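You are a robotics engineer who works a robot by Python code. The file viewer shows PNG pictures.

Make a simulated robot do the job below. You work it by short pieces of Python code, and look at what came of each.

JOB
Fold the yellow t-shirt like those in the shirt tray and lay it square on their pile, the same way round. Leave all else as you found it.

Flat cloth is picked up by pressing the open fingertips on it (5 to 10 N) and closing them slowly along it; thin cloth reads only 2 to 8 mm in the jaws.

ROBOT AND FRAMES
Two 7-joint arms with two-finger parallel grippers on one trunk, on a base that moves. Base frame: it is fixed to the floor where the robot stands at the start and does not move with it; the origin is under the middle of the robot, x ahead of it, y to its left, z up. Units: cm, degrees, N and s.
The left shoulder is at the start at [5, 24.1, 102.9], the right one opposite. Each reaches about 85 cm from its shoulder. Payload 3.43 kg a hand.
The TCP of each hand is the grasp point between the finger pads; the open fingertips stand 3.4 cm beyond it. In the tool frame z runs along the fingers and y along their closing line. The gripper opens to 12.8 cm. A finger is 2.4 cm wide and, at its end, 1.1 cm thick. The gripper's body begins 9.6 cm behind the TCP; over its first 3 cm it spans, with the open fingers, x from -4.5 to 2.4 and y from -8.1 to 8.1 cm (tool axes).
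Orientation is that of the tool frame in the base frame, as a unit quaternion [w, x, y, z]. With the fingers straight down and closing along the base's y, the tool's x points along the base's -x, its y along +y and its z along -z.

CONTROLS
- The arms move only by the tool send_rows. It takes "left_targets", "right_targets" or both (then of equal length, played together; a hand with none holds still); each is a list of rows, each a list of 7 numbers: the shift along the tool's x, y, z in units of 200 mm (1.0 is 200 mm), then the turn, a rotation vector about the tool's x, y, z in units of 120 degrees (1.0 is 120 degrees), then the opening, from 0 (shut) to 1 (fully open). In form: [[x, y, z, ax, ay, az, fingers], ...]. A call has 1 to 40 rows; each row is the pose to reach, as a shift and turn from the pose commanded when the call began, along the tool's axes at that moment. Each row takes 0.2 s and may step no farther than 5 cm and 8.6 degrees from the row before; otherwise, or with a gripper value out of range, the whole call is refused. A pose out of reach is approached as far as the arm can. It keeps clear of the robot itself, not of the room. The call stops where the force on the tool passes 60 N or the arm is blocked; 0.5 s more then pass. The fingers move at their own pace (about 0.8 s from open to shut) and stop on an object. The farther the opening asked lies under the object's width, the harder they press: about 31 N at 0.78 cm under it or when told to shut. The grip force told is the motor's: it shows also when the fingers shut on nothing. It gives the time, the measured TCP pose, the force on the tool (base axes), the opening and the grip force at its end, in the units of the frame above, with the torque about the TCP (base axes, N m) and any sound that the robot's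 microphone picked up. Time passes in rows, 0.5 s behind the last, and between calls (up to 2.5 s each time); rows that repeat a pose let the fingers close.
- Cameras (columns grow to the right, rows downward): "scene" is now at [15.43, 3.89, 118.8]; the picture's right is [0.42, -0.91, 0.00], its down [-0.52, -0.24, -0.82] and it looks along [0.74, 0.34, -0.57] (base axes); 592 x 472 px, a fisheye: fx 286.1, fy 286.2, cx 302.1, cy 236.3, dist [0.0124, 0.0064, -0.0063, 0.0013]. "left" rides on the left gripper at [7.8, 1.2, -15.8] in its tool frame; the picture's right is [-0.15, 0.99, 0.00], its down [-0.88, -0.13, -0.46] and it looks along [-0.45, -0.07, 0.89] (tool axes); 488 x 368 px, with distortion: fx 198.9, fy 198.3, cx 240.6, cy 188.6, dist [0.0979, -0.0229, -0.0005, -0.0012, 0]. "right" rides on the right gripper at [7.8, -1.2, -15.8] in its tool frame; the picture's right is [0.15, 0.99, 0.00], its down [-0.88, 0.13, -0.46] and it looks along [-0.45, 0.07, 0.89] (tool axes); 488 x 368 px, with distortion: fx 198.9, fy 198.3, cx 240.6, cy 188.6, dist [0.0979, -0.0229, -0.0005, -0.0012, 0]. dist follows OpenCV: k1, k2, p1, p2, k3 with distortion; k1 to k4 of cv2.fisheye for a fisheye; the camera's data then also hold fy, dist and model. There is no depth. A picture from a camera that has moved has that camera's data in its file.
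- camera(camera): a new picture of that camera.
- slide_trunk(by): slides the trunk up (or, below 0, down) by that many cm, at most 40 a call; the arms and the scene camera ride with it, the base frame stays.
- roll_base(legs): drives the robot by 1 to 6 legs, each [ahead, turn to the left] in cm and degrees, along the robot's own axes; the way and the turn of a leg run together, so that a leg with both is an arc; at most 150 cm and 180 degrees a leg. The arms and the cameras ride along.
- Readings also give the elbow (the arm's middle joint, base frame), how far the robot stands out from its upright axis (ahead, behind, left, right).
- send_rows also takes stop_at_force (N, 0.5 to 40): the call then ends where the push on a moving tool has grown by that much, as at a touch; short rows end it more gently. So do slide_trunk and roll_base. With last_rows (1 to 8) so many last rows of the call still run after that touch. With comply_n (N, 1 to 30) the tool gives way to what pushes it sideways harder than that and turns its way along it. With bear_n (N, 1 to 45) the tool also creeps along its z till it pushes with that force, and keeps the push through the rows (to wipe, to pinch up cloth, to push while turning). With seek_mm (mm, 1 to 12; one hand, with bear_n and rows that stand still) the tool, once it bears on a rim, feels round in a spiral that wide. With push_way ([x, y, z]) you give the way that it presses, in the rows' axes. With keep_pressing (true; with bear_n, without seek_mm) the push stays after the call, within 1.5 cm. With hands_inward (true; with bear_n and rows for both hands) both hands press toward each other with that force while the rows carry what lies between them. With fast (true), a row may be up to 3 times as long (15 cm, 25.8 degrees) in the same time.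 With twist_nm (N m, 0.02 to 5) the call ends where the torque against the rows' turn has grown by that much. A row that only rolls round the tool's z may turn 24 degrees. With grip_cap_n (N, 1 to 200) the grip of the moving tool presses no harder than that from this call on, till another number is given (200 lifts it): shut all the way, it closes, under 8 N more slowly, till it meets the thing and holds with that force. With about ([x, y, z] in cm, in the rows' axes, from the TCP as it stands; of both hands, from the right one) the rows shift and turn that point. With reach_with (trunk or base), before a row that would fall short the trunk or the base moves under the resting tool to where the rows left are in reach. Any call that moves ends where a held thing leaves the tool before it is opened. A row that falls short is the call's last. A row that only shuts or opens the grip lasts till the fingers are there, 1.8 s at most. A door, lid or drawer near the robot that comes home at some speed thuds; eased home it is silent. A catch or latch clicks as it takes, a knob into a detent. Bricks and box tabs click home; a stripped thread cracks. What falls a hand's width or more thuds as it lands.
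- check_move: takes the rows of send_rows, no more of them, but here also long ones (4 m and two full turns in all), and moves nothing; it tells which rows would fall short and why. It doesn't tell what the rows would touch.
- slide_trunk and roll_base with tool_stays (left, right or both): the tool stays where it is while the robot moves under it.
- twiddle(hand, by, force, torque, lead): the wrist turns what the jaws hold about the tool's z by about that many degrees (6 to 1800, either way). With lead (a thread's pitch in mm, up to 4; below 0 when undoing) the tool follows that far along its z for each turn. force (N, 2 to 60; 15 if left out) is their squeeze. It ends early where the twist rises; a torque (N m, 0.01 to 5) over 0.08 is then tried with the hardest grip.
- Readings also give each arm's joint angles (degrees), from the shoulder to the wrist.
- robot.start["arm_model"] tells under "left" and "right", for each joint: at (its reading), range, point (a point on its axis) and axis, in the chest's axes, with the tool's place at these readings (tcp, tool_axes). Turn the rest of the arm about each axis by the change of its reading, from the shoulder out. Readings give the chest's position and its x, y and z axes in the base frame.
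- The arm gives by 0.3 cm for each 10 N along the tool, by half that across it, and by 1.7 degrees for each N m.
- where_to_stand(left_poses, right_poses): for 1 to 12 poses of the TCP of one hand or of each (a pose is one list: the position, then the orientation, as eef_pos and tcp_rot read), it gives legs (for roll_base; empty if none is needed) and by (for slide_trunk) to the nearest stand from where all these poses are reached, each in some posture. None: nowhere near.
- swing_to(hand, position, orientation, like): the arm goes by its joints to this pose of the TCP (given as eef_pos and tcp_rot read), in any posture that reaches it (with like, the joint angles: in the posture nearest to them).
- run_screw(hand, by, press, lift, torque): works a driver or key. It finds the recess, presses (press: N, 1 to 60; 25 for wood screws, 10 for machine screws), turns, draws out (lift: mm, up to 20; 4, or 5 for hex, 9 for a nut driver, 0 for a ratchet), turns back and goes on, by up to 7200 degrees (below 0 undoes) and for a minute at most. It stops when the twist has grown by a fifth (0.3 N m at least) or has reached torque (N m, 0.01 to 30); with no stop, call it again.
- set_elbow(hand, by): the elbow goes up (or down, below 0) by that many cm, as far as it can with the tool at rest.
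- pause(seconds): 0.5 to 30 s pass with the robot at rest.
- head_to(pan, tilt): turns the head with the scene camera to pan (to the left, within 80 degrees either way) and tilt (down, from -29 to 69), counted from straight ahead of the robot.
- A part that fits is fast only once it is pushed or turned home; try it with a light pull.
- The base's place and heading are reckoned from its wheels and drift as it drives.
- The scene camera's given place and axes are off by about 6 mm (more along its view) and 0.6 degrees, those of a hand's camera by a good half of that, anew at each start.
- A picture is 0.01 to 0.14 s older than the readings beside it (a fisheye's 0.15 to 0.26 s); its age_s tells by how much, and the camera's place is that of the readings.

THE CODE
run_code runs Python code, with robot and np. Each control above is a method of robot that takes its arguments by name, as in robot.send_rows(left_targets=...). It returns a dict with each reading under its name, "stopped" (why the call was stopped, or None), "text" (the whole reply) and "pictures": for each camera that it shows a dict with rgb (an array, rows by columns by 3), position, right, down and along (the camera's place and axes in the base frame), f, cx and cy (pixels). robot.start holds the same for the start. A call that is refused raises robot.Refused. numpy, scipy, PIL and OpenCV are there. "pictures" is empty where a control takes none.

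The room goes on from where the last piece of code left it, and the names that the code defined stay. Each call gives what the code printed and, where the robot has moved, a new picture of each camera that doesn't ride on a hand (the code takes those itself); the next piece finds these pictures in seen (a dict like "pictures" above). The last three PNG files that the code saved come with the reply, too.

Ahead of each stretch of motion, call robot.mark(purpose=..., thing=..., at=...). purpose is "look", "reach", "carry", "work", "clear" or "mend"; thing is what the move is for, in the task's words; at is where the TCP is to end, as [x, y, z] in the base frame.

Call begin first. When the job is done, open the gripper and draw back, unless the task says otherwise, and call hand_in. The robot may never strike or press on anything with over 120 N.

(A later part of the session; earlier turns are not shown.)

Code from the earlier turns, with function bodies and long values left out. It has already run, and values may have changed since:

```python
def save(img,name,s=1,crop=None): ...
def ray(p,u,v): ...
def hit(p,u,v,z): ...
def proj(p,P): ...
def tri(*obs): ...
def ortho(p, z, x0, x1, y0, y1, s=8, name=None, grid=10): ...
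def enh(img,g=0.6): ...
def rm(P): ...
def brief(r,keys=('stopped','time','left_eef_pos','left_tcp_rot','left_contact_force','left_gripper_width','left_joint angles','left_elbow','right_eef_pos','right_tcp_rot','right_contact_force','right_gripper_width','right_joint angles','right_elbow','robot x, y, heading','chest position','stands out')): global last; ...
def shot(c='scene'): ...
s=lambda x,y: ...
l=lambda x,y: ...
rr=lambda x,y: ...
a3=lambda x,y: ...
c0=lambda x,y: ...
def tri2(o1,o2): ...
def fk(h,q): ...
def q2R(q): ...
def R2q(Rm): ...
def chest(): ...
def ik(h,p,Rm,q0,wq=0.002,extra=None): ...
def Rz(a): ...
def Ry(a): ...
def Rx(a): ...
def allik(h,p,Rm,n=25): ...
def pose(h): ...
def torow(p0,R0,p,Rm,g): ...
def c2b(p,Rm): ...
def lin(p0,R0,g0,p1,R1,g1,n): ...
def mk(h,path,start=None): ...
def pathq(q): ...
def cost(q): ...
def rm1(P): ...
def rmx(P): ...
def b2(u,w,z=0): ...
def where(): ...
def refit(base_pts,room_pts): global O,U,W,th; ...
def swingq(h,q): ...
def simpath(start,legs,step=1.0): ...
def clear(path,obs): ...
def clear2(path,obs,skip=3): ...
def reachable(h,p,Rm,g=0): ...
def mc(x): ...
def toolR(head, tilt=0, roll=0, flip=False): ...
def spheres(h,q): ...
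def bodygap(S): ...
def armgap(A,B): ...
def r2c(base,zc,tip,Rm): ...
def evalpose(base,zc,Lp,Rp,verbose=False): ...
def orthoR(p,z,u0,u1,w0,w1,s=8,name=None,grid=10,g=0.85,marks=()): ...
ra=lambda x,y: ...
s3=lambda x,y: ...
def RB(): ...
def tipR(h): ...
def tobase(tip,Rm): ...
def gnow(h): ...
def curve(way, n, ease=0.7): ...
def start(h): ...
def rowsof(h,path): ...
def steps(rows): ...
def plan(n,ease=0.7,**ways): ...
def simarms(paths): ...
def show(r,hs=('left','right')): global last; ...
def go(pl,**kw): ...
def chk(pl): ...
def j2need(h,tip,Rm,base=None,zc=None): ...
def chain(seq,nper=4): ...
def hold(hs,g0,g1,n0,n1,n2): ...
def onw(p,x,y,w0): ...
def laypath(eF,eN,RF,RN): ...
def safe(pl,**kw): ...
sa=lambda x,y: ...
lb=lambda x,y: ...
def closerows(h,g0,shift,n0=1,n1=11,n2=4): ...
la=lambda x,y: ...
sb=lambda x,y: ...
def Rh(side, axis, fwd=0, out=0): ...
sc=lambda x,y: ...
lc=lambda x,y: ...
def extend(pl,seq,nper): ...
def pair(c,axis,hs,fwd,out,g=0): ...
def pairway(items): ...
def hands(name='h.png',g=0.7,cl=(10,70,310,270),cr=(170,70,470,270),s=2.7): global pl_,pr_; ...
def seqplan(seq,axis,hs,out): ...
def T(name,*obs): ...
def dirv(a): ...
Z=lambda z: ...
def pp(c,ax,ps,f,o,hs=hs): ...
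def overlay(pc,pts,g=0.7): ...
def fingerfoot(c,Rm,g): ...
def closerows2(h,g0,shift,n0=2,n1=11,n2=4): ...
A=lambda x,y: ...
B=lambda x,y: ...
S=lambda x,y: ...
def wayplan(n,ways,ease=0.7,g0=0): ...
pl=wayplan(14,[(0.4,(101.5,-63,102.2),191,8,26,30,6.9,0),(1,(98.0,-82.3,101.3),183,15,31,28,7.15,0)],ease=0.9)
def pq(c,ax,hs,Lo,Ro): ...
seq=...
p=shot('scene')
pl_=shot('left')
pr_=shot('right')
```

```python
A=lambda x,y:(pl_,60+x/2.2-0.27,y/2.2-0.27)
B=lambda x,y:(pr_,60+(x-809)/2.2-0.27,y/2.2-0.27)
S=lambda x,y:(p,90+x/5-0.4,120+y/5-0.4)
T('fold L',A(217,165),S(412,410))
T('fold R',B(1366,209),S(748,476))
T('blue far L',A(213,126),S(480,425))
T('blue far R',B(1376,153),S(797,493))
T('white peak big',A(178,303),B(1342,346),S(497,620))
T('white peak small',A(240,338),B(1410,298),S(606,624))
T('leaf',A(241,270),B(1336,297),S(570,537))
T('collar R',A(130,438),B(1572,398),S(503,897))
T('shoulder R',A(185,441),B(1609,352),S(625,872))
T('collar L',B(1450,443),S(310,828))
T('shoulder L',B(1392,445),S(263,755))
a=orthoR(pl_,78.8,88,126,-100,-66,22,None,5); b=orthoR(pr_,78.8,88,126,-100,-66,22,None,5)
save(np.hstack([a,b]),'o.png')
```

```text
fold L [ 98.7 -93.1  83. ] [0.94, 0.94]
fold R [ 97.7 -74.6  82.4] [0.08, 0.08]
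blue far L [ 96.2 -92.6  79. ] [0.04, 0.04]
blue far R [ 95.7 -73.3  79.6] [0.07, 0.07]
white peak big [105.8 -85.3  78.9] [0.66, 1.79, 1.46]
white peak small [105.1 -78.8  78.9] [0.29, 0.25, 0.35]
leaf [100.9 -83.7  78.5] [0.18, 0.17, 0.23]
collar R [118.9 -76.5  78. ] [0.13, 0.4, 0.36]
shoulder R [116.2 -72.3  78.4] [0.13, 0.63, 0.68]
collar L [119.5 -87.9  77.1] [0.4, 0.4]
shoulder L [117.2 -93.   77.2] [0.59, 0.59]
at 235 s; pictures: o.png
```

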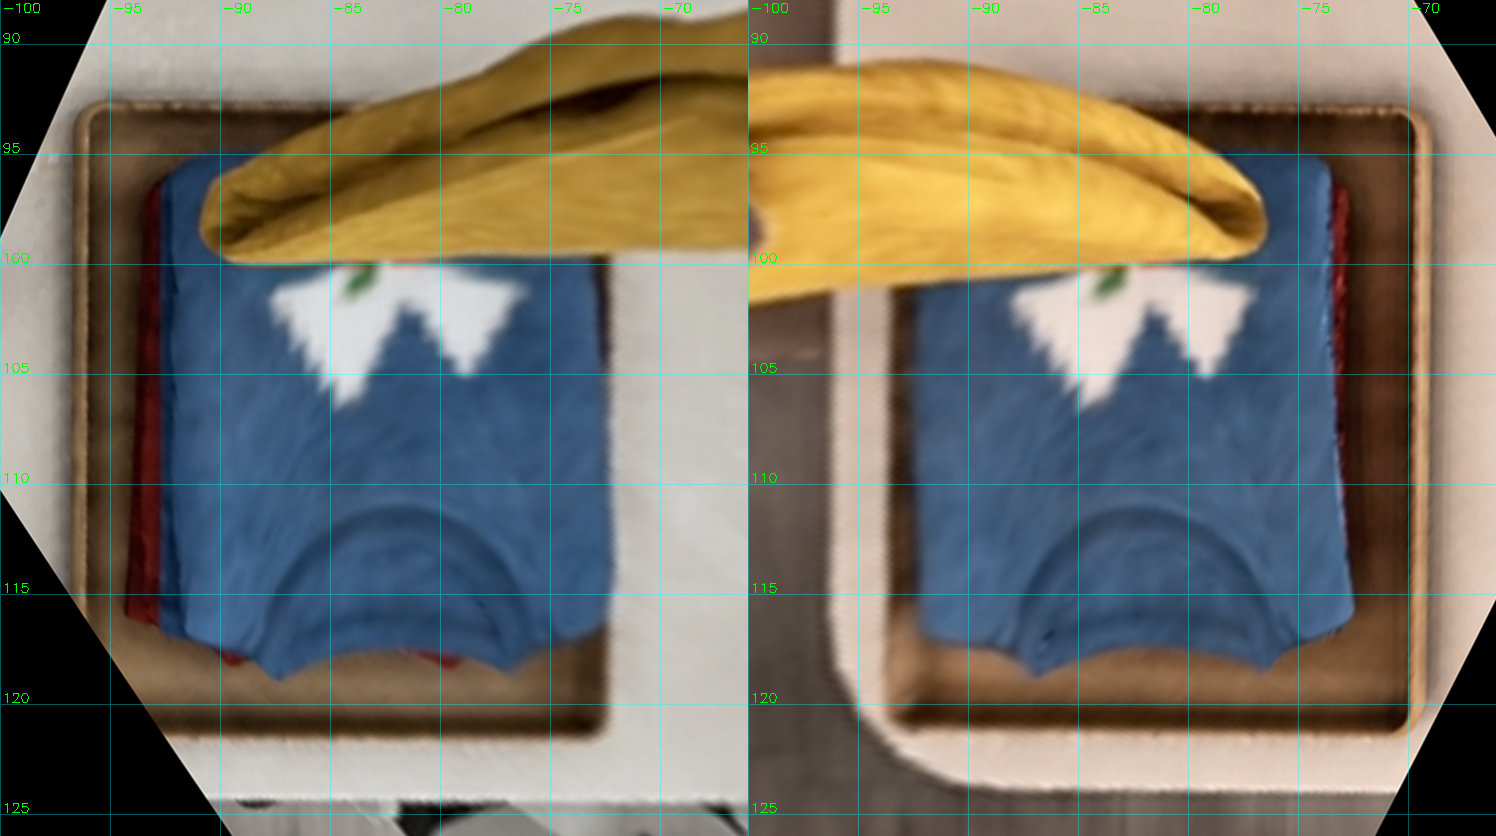

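```python
robot.mark(purpose='carry',thing='folded yellow t-shirt onto the pile',at=b2(113.6,-81.7,83.5))
ways=[(0.14,(96.0,-81.8,99.8),182.6,17,35,27,7.15,0),(0.25,(95.6,-81.65,98.2),182.4,18,36,27,7.15,0),(0.36,(97.2,-81.6,96.9),182.3,20,37,26,7.15,0),(0.5,(100.5,-81.6,95.1),182.1,23,38,25,7.15,0),
      (0.68,(104.3,-81.6,92.3),181.9,28,40,24,7.15,0),(0.85,(107.8,-81.6,88.9),181.6,33,42,22,7.15,0),(1,(110.6,-81.6,85.6),181.4,36,43,21,7.15,0)]
pl=wayplan(17,ways,ease=0.3)
seq=[('end',*pp((113.7,-81.7,81),181,40,45,21,7.15)),('out',*pp((118.5,-81.5,85),181,40,45,21,10.5))]
t_=extend(pl,seq,5); print(t_)
if 'every row' in t_:
    r=go(pl)
    p=shot('scene'); save(enh(p['rgb'],0.8),'s.png',5,(90,140,300,340))
    hands(cl=(60,0,428,260),cr=(60,0,428,260),s=2.2)
    a=orthoR(pl_,80,88,126,-100,-66,22,None,5); b=orthoR(pr_,80,88,126,-100,-66,22,None,5)
    save(np.hstack([a,b]),'o.png')
```

```text
left max step (np.float64(1.9), np.float64(1.9))
right max step (np.float64(1.9), np.float64(1.8))
every row is in reach
stopped None t 239.3 base (149.8, -40.9, -160.7) zc 114.59
  left tip [110.91, -88.81, 85.67] z [-0.32, 0.65, -0.69] F [0.0, 0.8, 0.0] w 0.77 grip 3.9 q [46.8, 51.5, -31.0, 62.4, 103.8, -93.0, -152.7] elb [146.1 -92.4 102. ]
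  right tip [110.61, -74.33, 85.57] z [-0.28, -0.67, -0.68] F [-0.0, -0.4, -0.2] w 0.72 grip 12.5 q [66.5, 6.9, -86.0, 99.7, -147.6, 62.0, 162.0] elb [109.8 -27.5 102.4]
>> ["left joints allow a turn about the tool's z of: [20.0, -330.0]", "right joints allow a turn about the tool's z of: [40.0, -180.0]"]
at 240 s; pictures: scene, s.png, h.png, o.png
```

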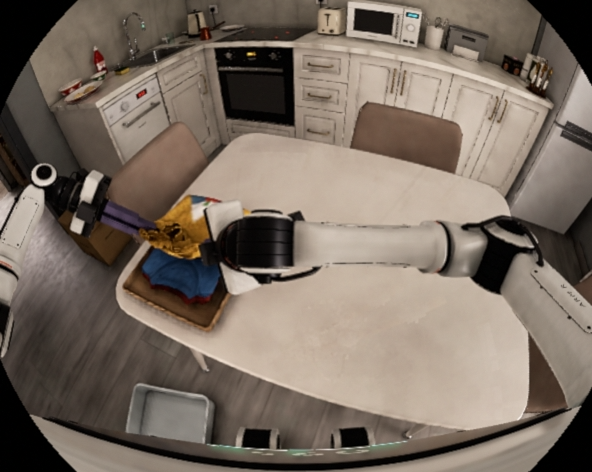

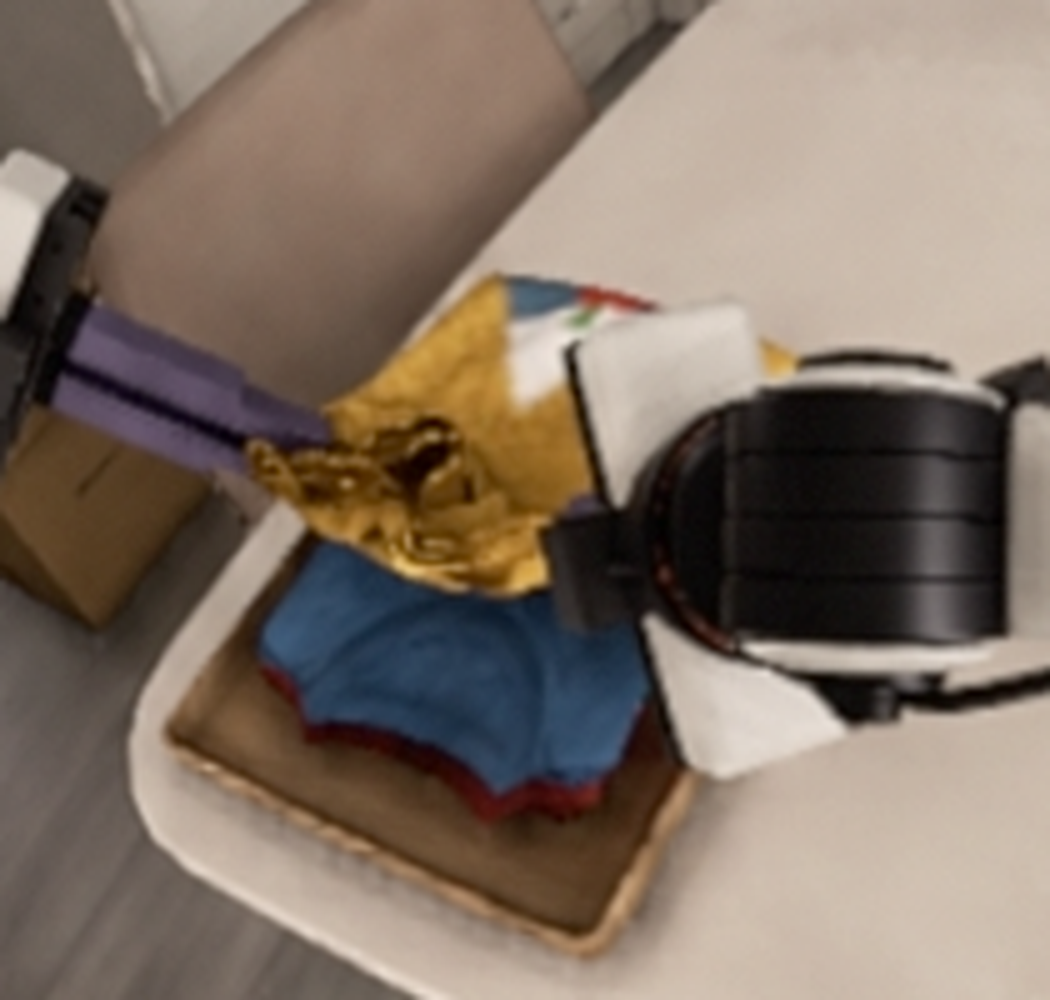

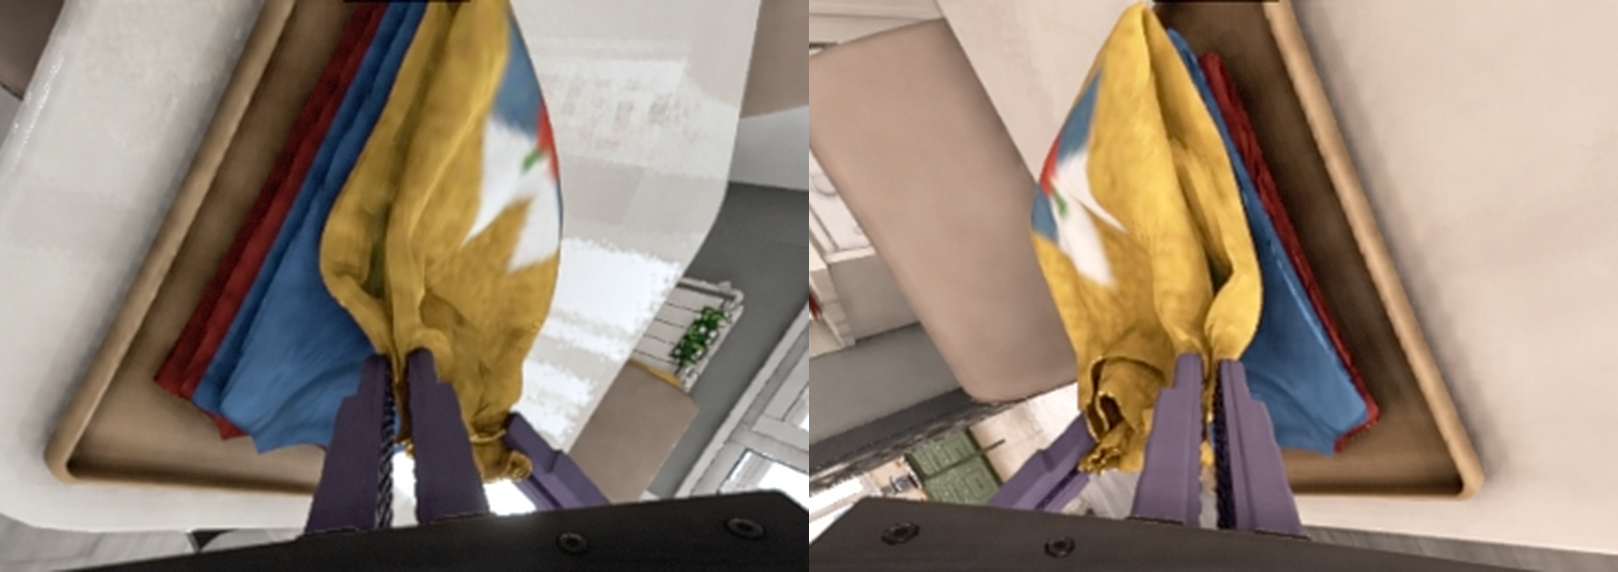

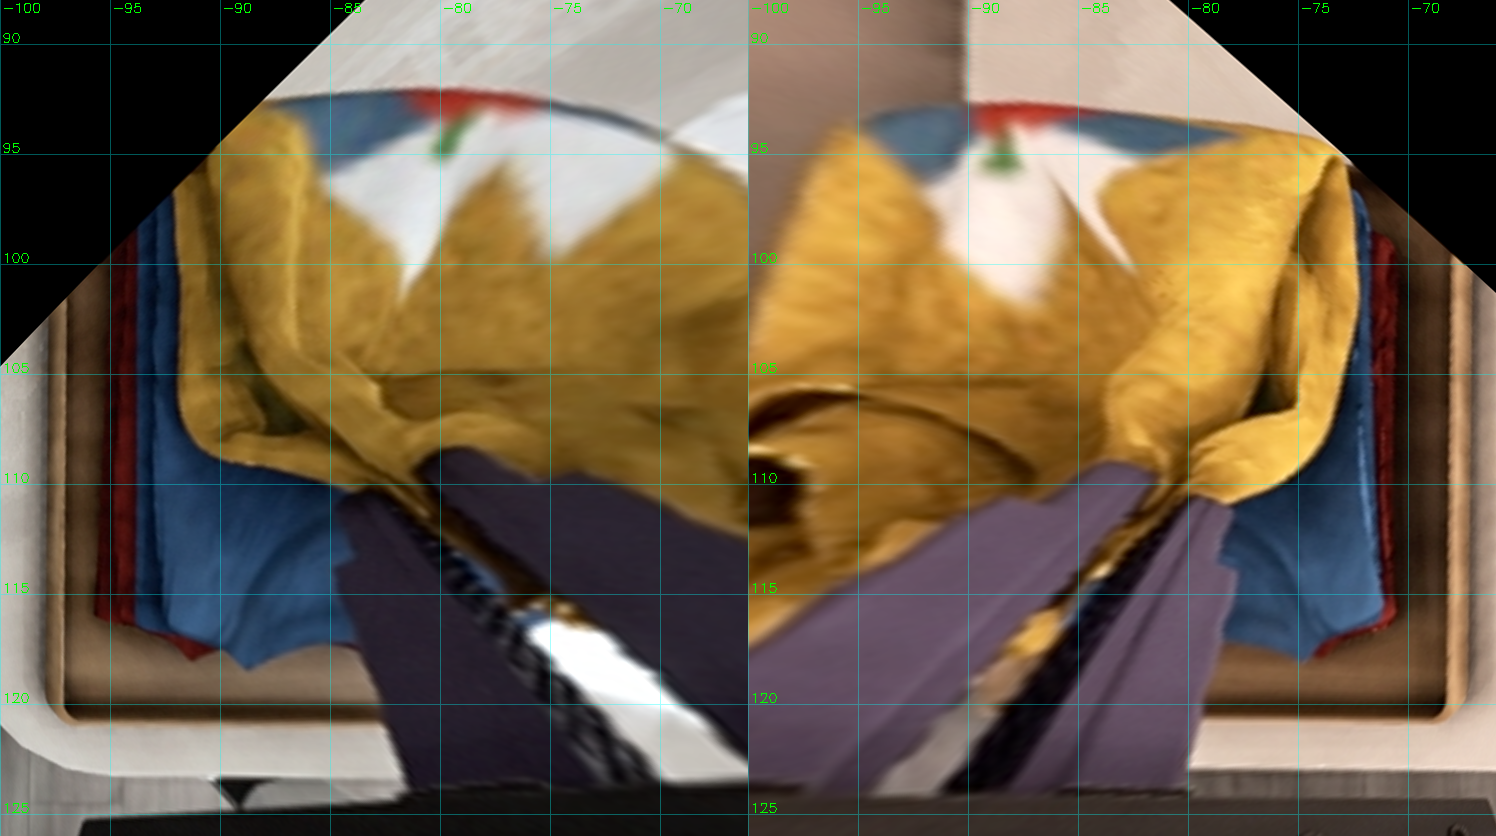

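```python
pl=wayplan(6,[(0.55,(113.0,-81.65,83.4),181.4,38,44,21,7.25,0),(1,(114.2,-81.65,81.6),181.3,40,45,21,7.35,0)],ease=0.6)
r=safe(pl)
p=shot('scene'); save(enh(p['rgb'],0.8),'s.png',5,(90,160,300,340))
hands(cl=(60,0,428,260),cr=(60,0,428,260),s=2.2)
a=orthoR(pl_,80,88,126,-100,-66,22,None,5); b=orthoR(pr_,80,88,126,-100,-66,22,None,5)
save(np.hstack([a,b]),'o.png')
```

```text
left max step (np.float64(1.2), np.float64(1.0))
right max step (np.float64(1.2), np.float64(1.0))
stopped None t 241.1 base (149.8, -40.9, -160.7) zc 114.48
  left tip [114.47, -88.88, 81.72] z [-0.29, 0.69, -0.66] F [0.3, -0.1, -0.2] w 0.78 grip 3.9 q [39.0, 53.3, -29.1, 61.8, 106.7, -92.6, -162.6] elb [148.5 -92.5 100.8]
  right tip [114.11, -74.28, 81.52] z [-0.26, -0.7, -0.66] F [-0.4, -0.4, 0.2] w 0.73 grip 12.5 q [56.4, 7.1, -86.1, 101.2, -157.5, 60.2, 158.5] elb [112.2 -26.4  97.7]
>> ["left joints allow a turn about the tool's z of: [10.0, -340.0]", "right joints allow a turn about the tool's z of: [30.0, -180.0]"]
at 241 s; pictures: scene, s.png, h.png, o.png
```

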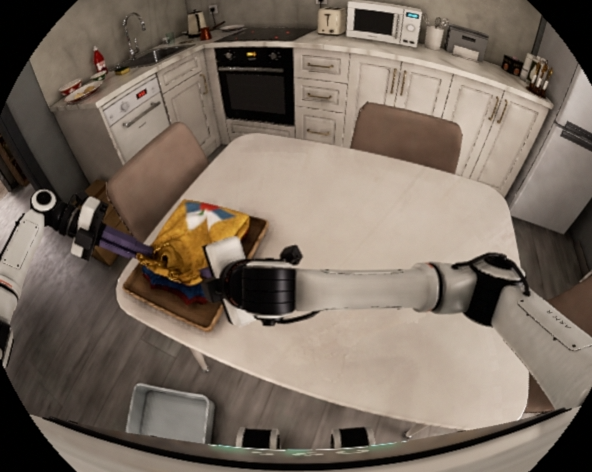

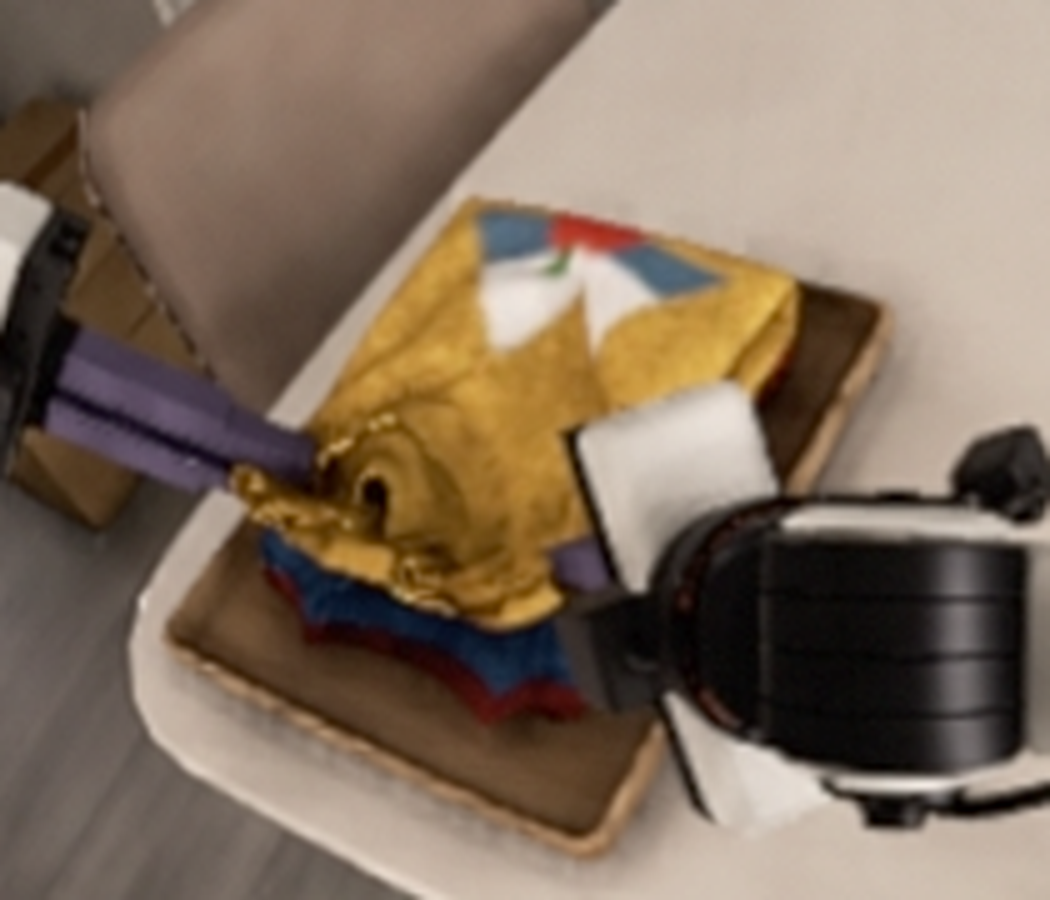

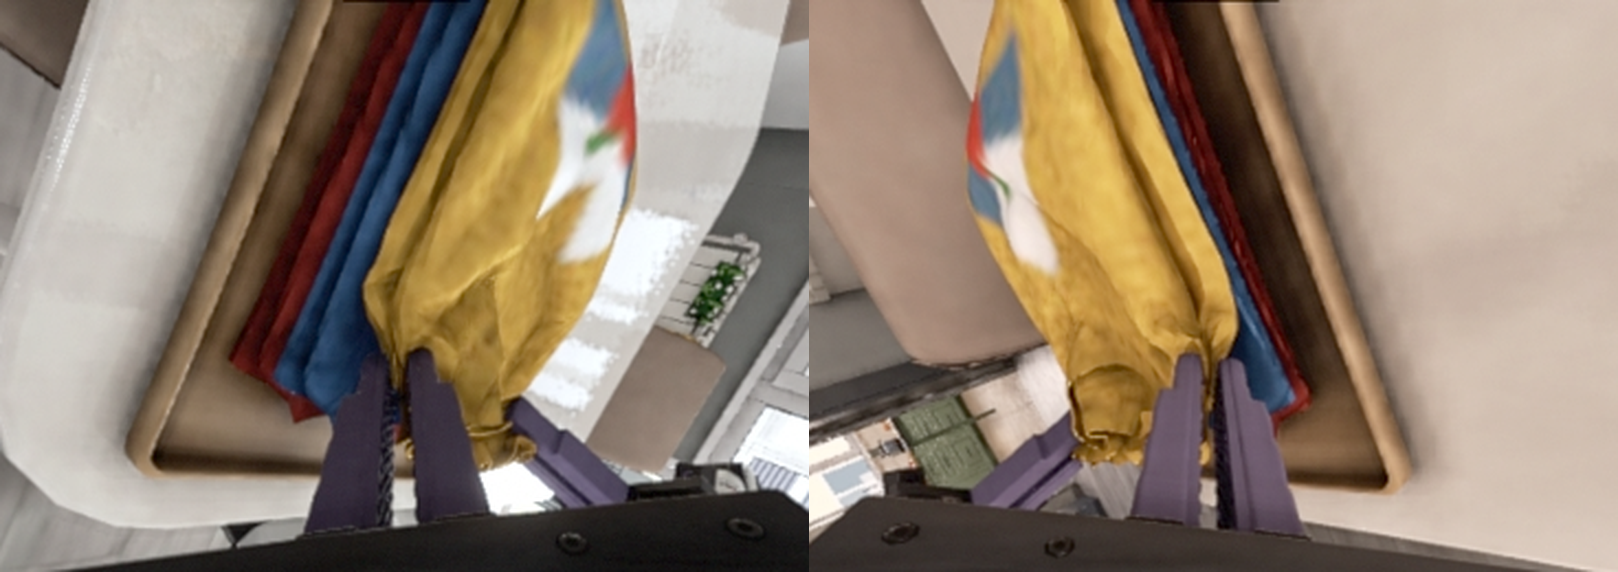

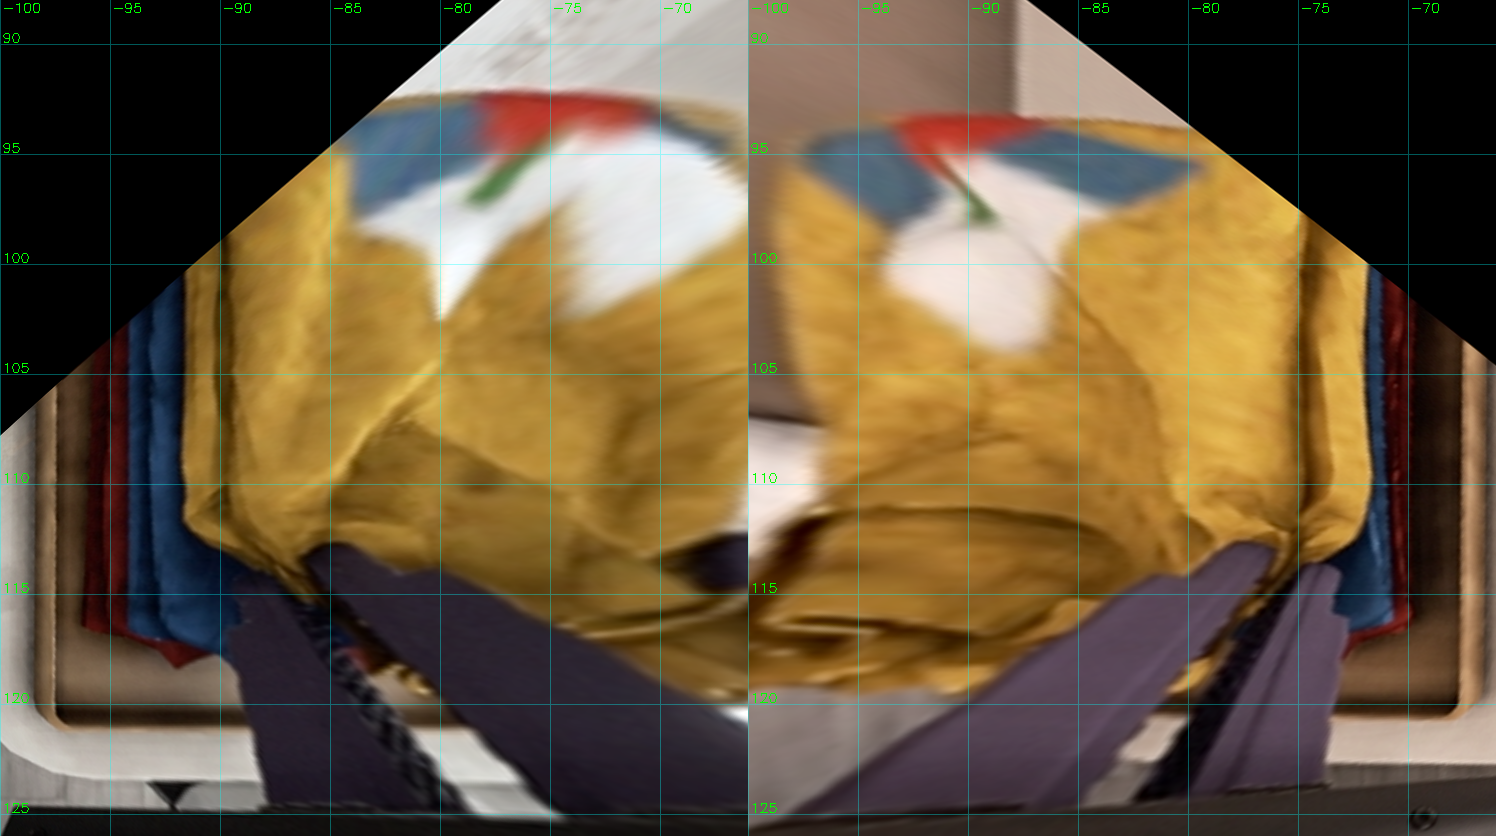

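```python
A=lambda x,y:(pl_,60+x/2.2-0.27,y/2.2-0.27)
B=lambda x,y:(pr_,60+(x-809)/2.2-0.27,y/2.2-0.27)
S=lambda x,y:(p,90+x/5-0.4,160+y/5-0.4)
T('leaf',A(596,146),B(1003,188),S(558,265))
T('peak big',A(538,218),B(1052,275),S(500,350))
for z in (80,81,82): print(z,rm1(hit(*S(475,200),z)),rm1(hit(*S(797,282),z)))
hands(cl=(190,120,330,240),cr=(160,120,300,240),s=5.7)
save(enh(p['rgb'],0.7),'s.png',11,(125,220,225,300))
```

```text
leaf [100.3 -83.4  82.7] [0.28, 0.17, 0.13]
peak big [104.9 -84.1  81.9] [0.69, 0.29, 0.51]
80 [ 95.7 -93.   80. ] [ 95.5 -73.4  80. ]
81 [ 96.5 -92.   81. ] [ 96.4 -72.8  81. ]
82 [ 97.3 -91.   82. ] [ 97.2 -72.3  82. ]
at 241 s; pictures: h.png, s.png
```

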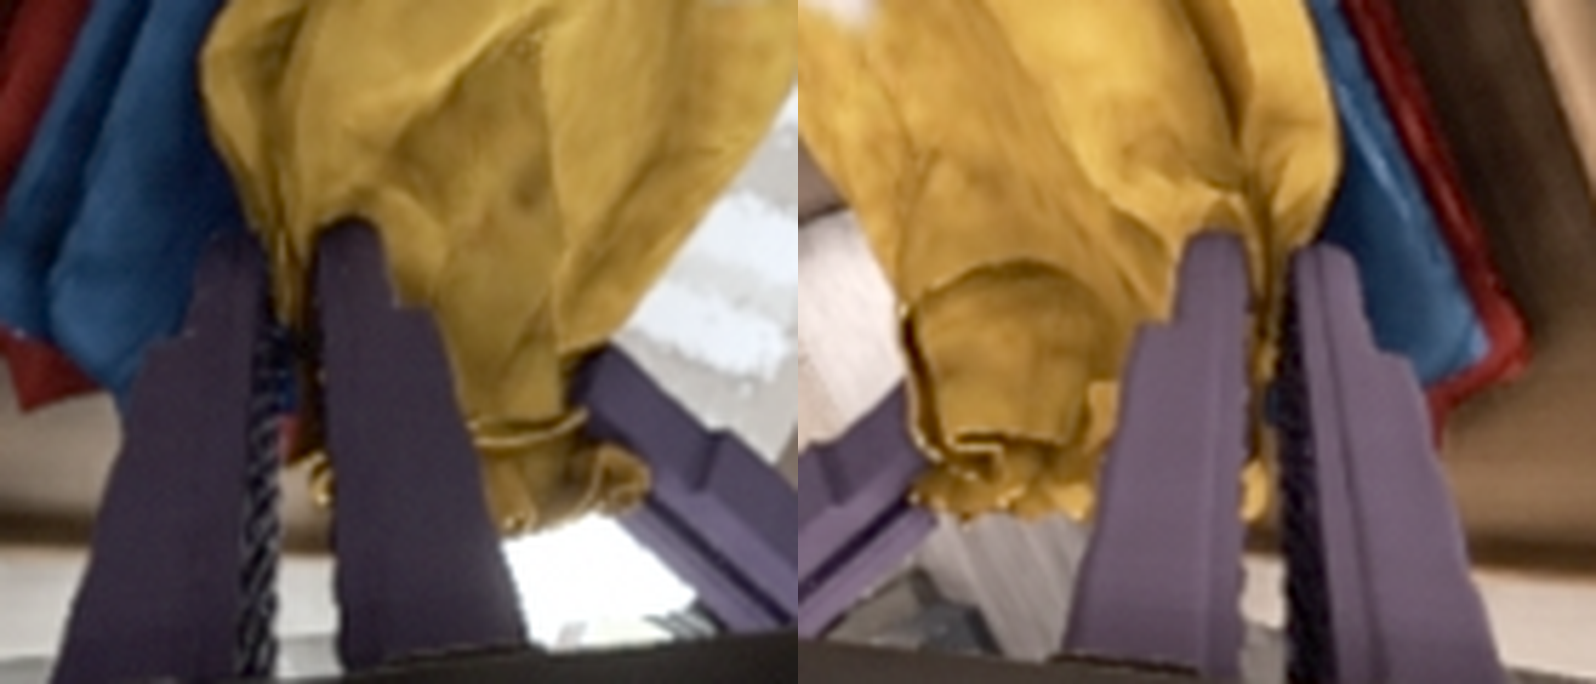

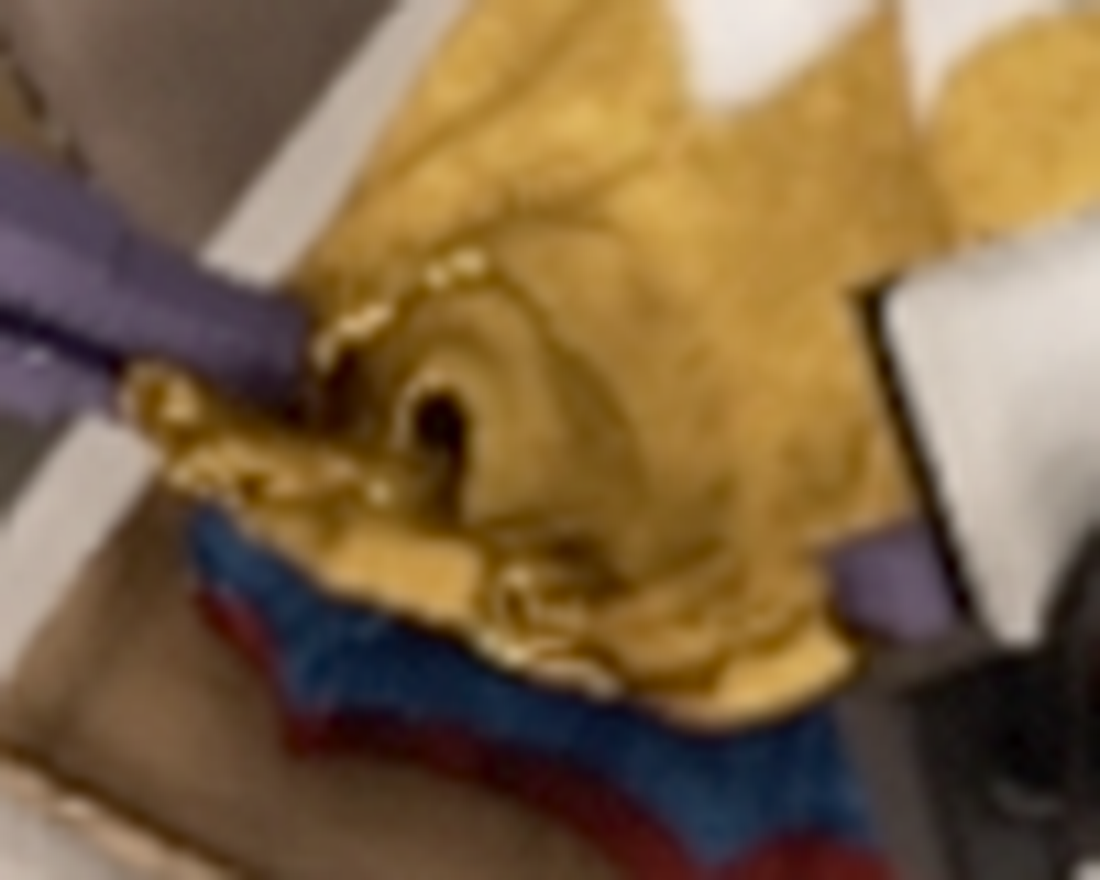

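```python
robot.mark(purpose='work',thing='yellow t-shirt (spread the shoulders on the pile)',at=b2(115.5,-92.8,83.5))
pl=wayplan(5,[(1,(114.35,-82.05,81.1),181.3,40,45,21,8.55,0)],ease=0.6)
r=safe(pl)
p=shot('scene'); save(enh(p['rgb'],0.8),'s.png',7,(105,185,275,335))
hands(cl=(100,0,400,260),cr=(88,0,388,260),s=2.7)
```

```text
left max step (np.float64(0.4), np.float64(0.0))
right max step (np.float64(0.2), np.float64(0.0))
stopped None t 242.6 base (149.8, -40.9, -160.7) zc 114.48
  left tip [114.82, -90.55, 81.38] z [-0.29, 0.69, -0.66] F [0.1, 3.9, -0.2] w 0.78 grip 4.6 q [41.2, 52.3, -29.5, 56.3, 105.8, -94.7, -166.1] elb [147.5 -92.7 101. ]
  right tip [114.3, -73.51, 81.17] z [-0.26, -0.71, -0.66] F [0.0, -3.3, 1.0] w 0.74 grip 13.8 q [55.5, 8.4, -86.2, 102.8, -158.6, 60.1, 158.8] elb [112.  -25.8  97.3]
>> ["left joints allow a turn about the tool's z of: [0.0, -340.0]", "right joints allow a turn about the tool's z of: [30.0, -360.0]"]
at 244 s; pictures: scene, s.png, h.png
```

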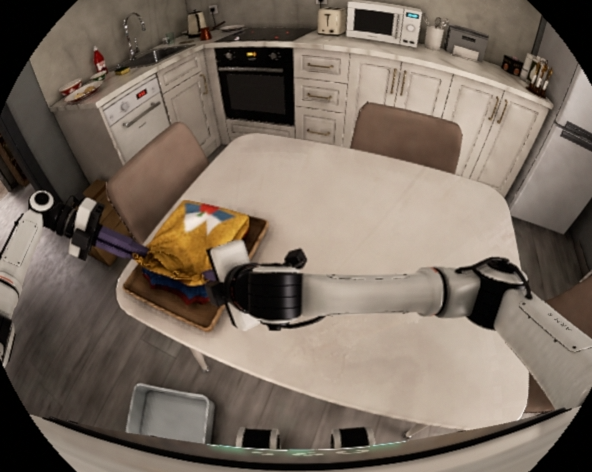

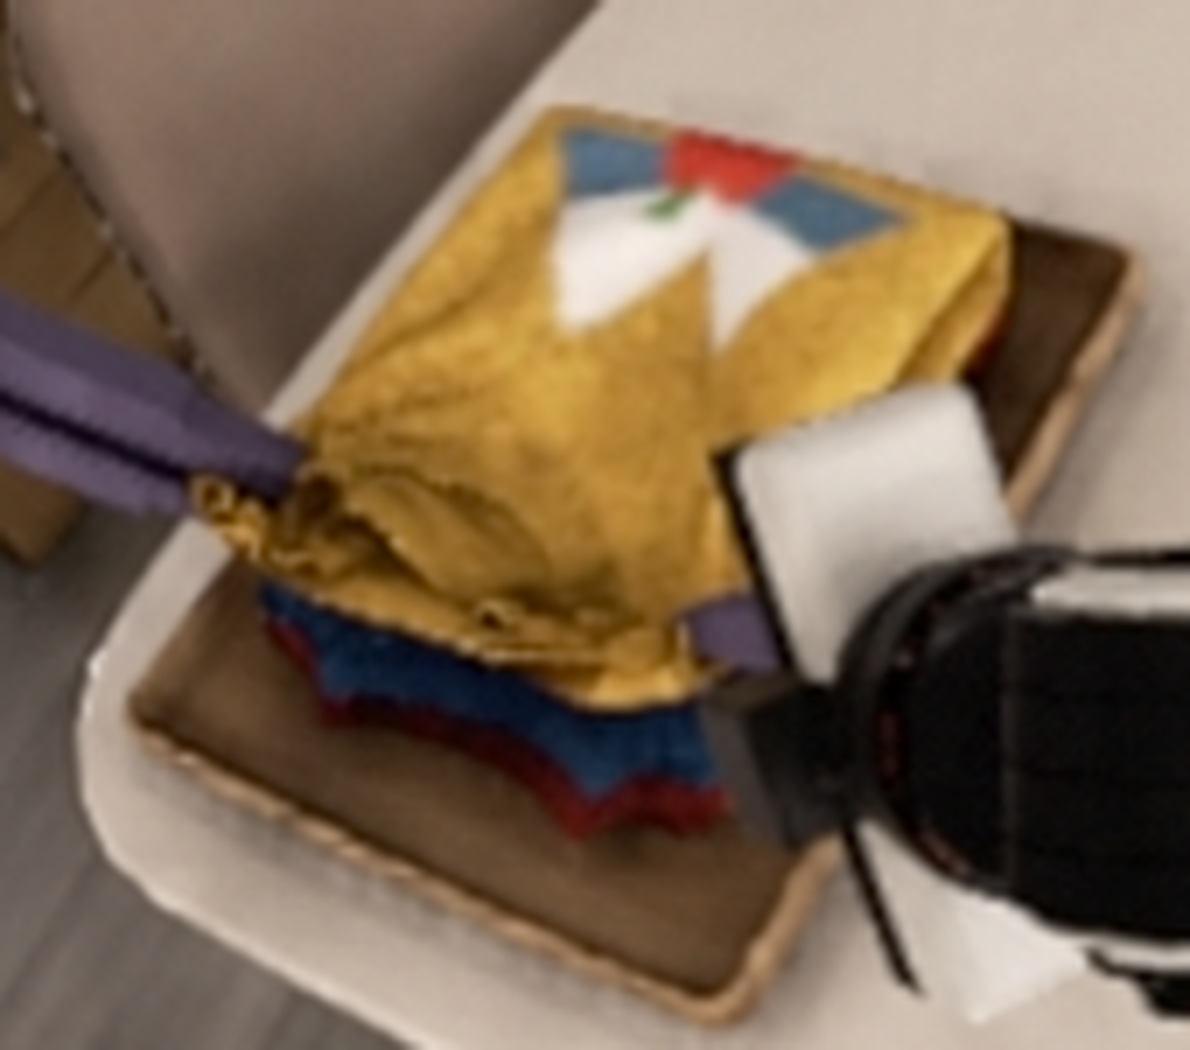

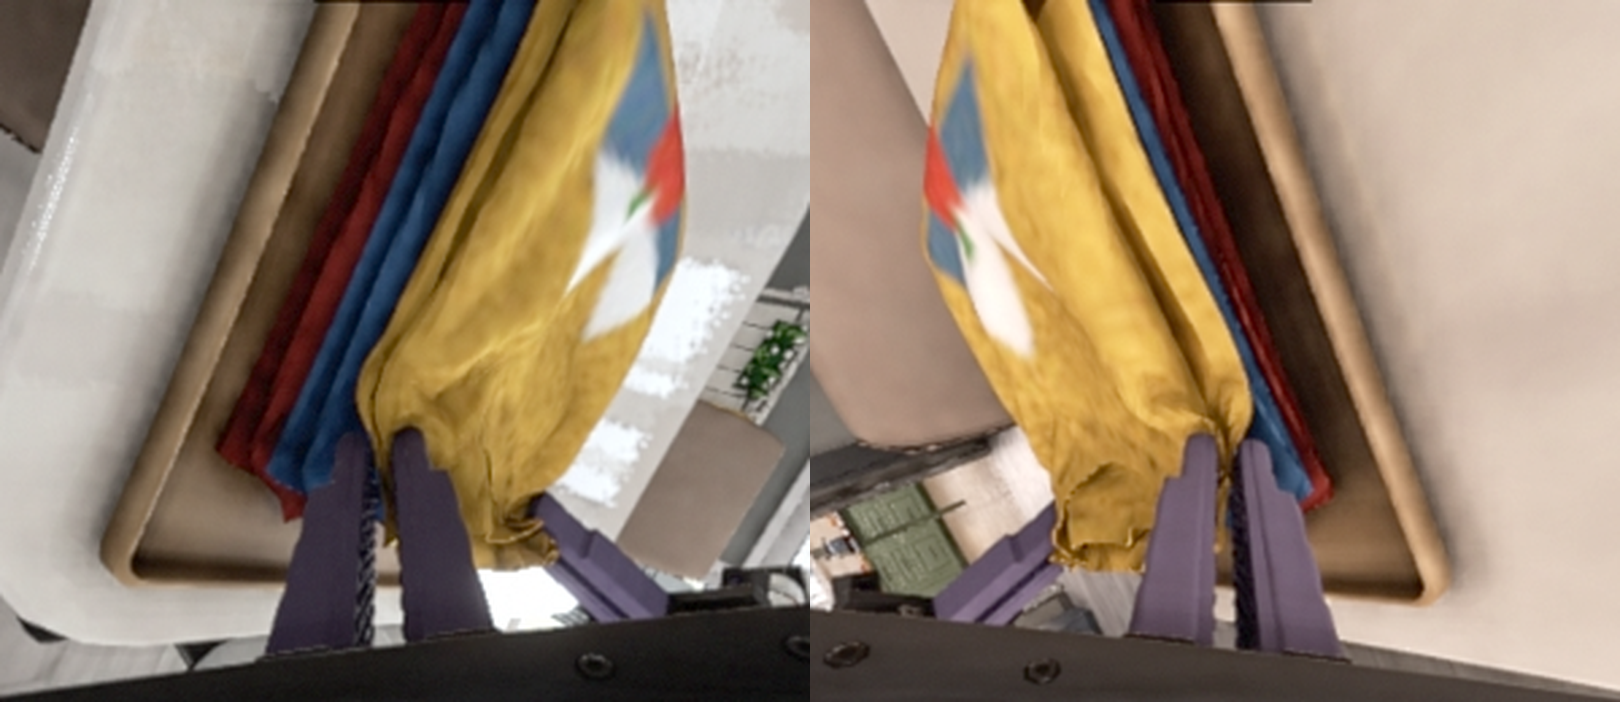

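```python
robot.mark(purpose='clear',thing='yellow t-shirt on the pile',at=b2(125,-98,96))
l0,r0=pp((114.35,-82.05,81.1),181.3,40,45,21,8.55)
# (du, outward, dz, opening)
st=[(0.0,-0.1,0.05,1.7),(0.1,-0.05,0.1,2.5),(0.3,0.1,0.15,2.8),(0.9,0.6,0.2,2.8),(1.9,1.5,0.3,2.8),(3.1,2.7,0.6,2.8),(4.3,4.0,1.6,3)]
Lx=[((6.0,5.0,3.6),(38,43,21)),((7.6,5.7,6.2),(35,40,21)),((9.0,6.1,9.0),(32,37,21)),((9.9,6.3,11.3),(30,35,21)),((10.3,6.4,12.4),(29,34,21))]
Rx_=[((5.0,6.0,3.6),(41,43,21)),((5.2,8.8,6.2),(42,40,21)),((4.9,12.0,9.0),(43,37,21)),((4.4,14.6,11.3),(44,35,21)),((4.2,15.8,12.4),(44,34,21))]
P={'left':[],'right':[]}
for du,o_,dz,g_ in st:
    P['left'].append((l0[0]+[du,-o_,dz],l0[1],g_)); P['right'].append((r0[0]+[du,o_,dz],r0[1],g_))
for i,((dl,ol),(dr,or_)) in enumerate(zip(Lx,Rx_)):
    g_=3.5+0.6*i
    P['left'].append((l0[0]+[dl[0],-dl[1],dl[2]],Rh('left',181.3-ol[0],ol[1],ol[2]),g_)); P['right'].append((r0[0]+[dr[0],dr[1],dr[2]],Rh('right',181.3+or_[0],or_[1],or_[2]),g_))
rows={h+'_targets':rowsof(h,P[h]) for h in P}
for h in P: print(h,steps(rows[h+'_targets']))
r=safe((rows,P))
if r:
    p=shot('scene'); save(enh(p['rgb'],0.8),'s.png',7,(105,185,275,335))
    hands(cl=(0,0,488,300),cr=(0,0,488,300),s=1.65)
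    a=orthoR(pl_,80.5,88,126,-100,-66,22,None,5); b=orthoR(pr_,80.5,88,126,-100,-66,22,None,5)
    save(np.hstack([a,b]),'o.png')
```

```text
left (np.float64(3.2), np.float64(4.2))
right (np.float64(4.3), np.float64(3.2))
stopped None t 246.8 base (149.8, -40.9, -160.7) zc 114.49
  left tip [124.85, -96.95, 93.53] z [-0.29, 0.55, -0.78] F [0.6, -0.5, -0.7] w 5.93 grip 0.0 q [36.7, 77.2, -23.0, 74.5, 115.7, -99.6, -146.4] elb [157.5 -95.3 109.4]
  right tip [118.56, -57.4, 93.39] z [-0.11, -0.62, -0.77] F [0.1, 1.0, 0.2] w 5.9 grip 0.1 q [62.8, 27.6, -66.1, 137.2, -124.8, 83.5, 155.6] elb [108.9 -16.3 102.2]
>> ["left joints allow a turn about the tool's z of: [20.0, -320.0]", "right joints allow a turn about the tool's z of: [40.0, -360.0]"]
at 247 s; pictures: scene, s.png, h.png, o.png
```

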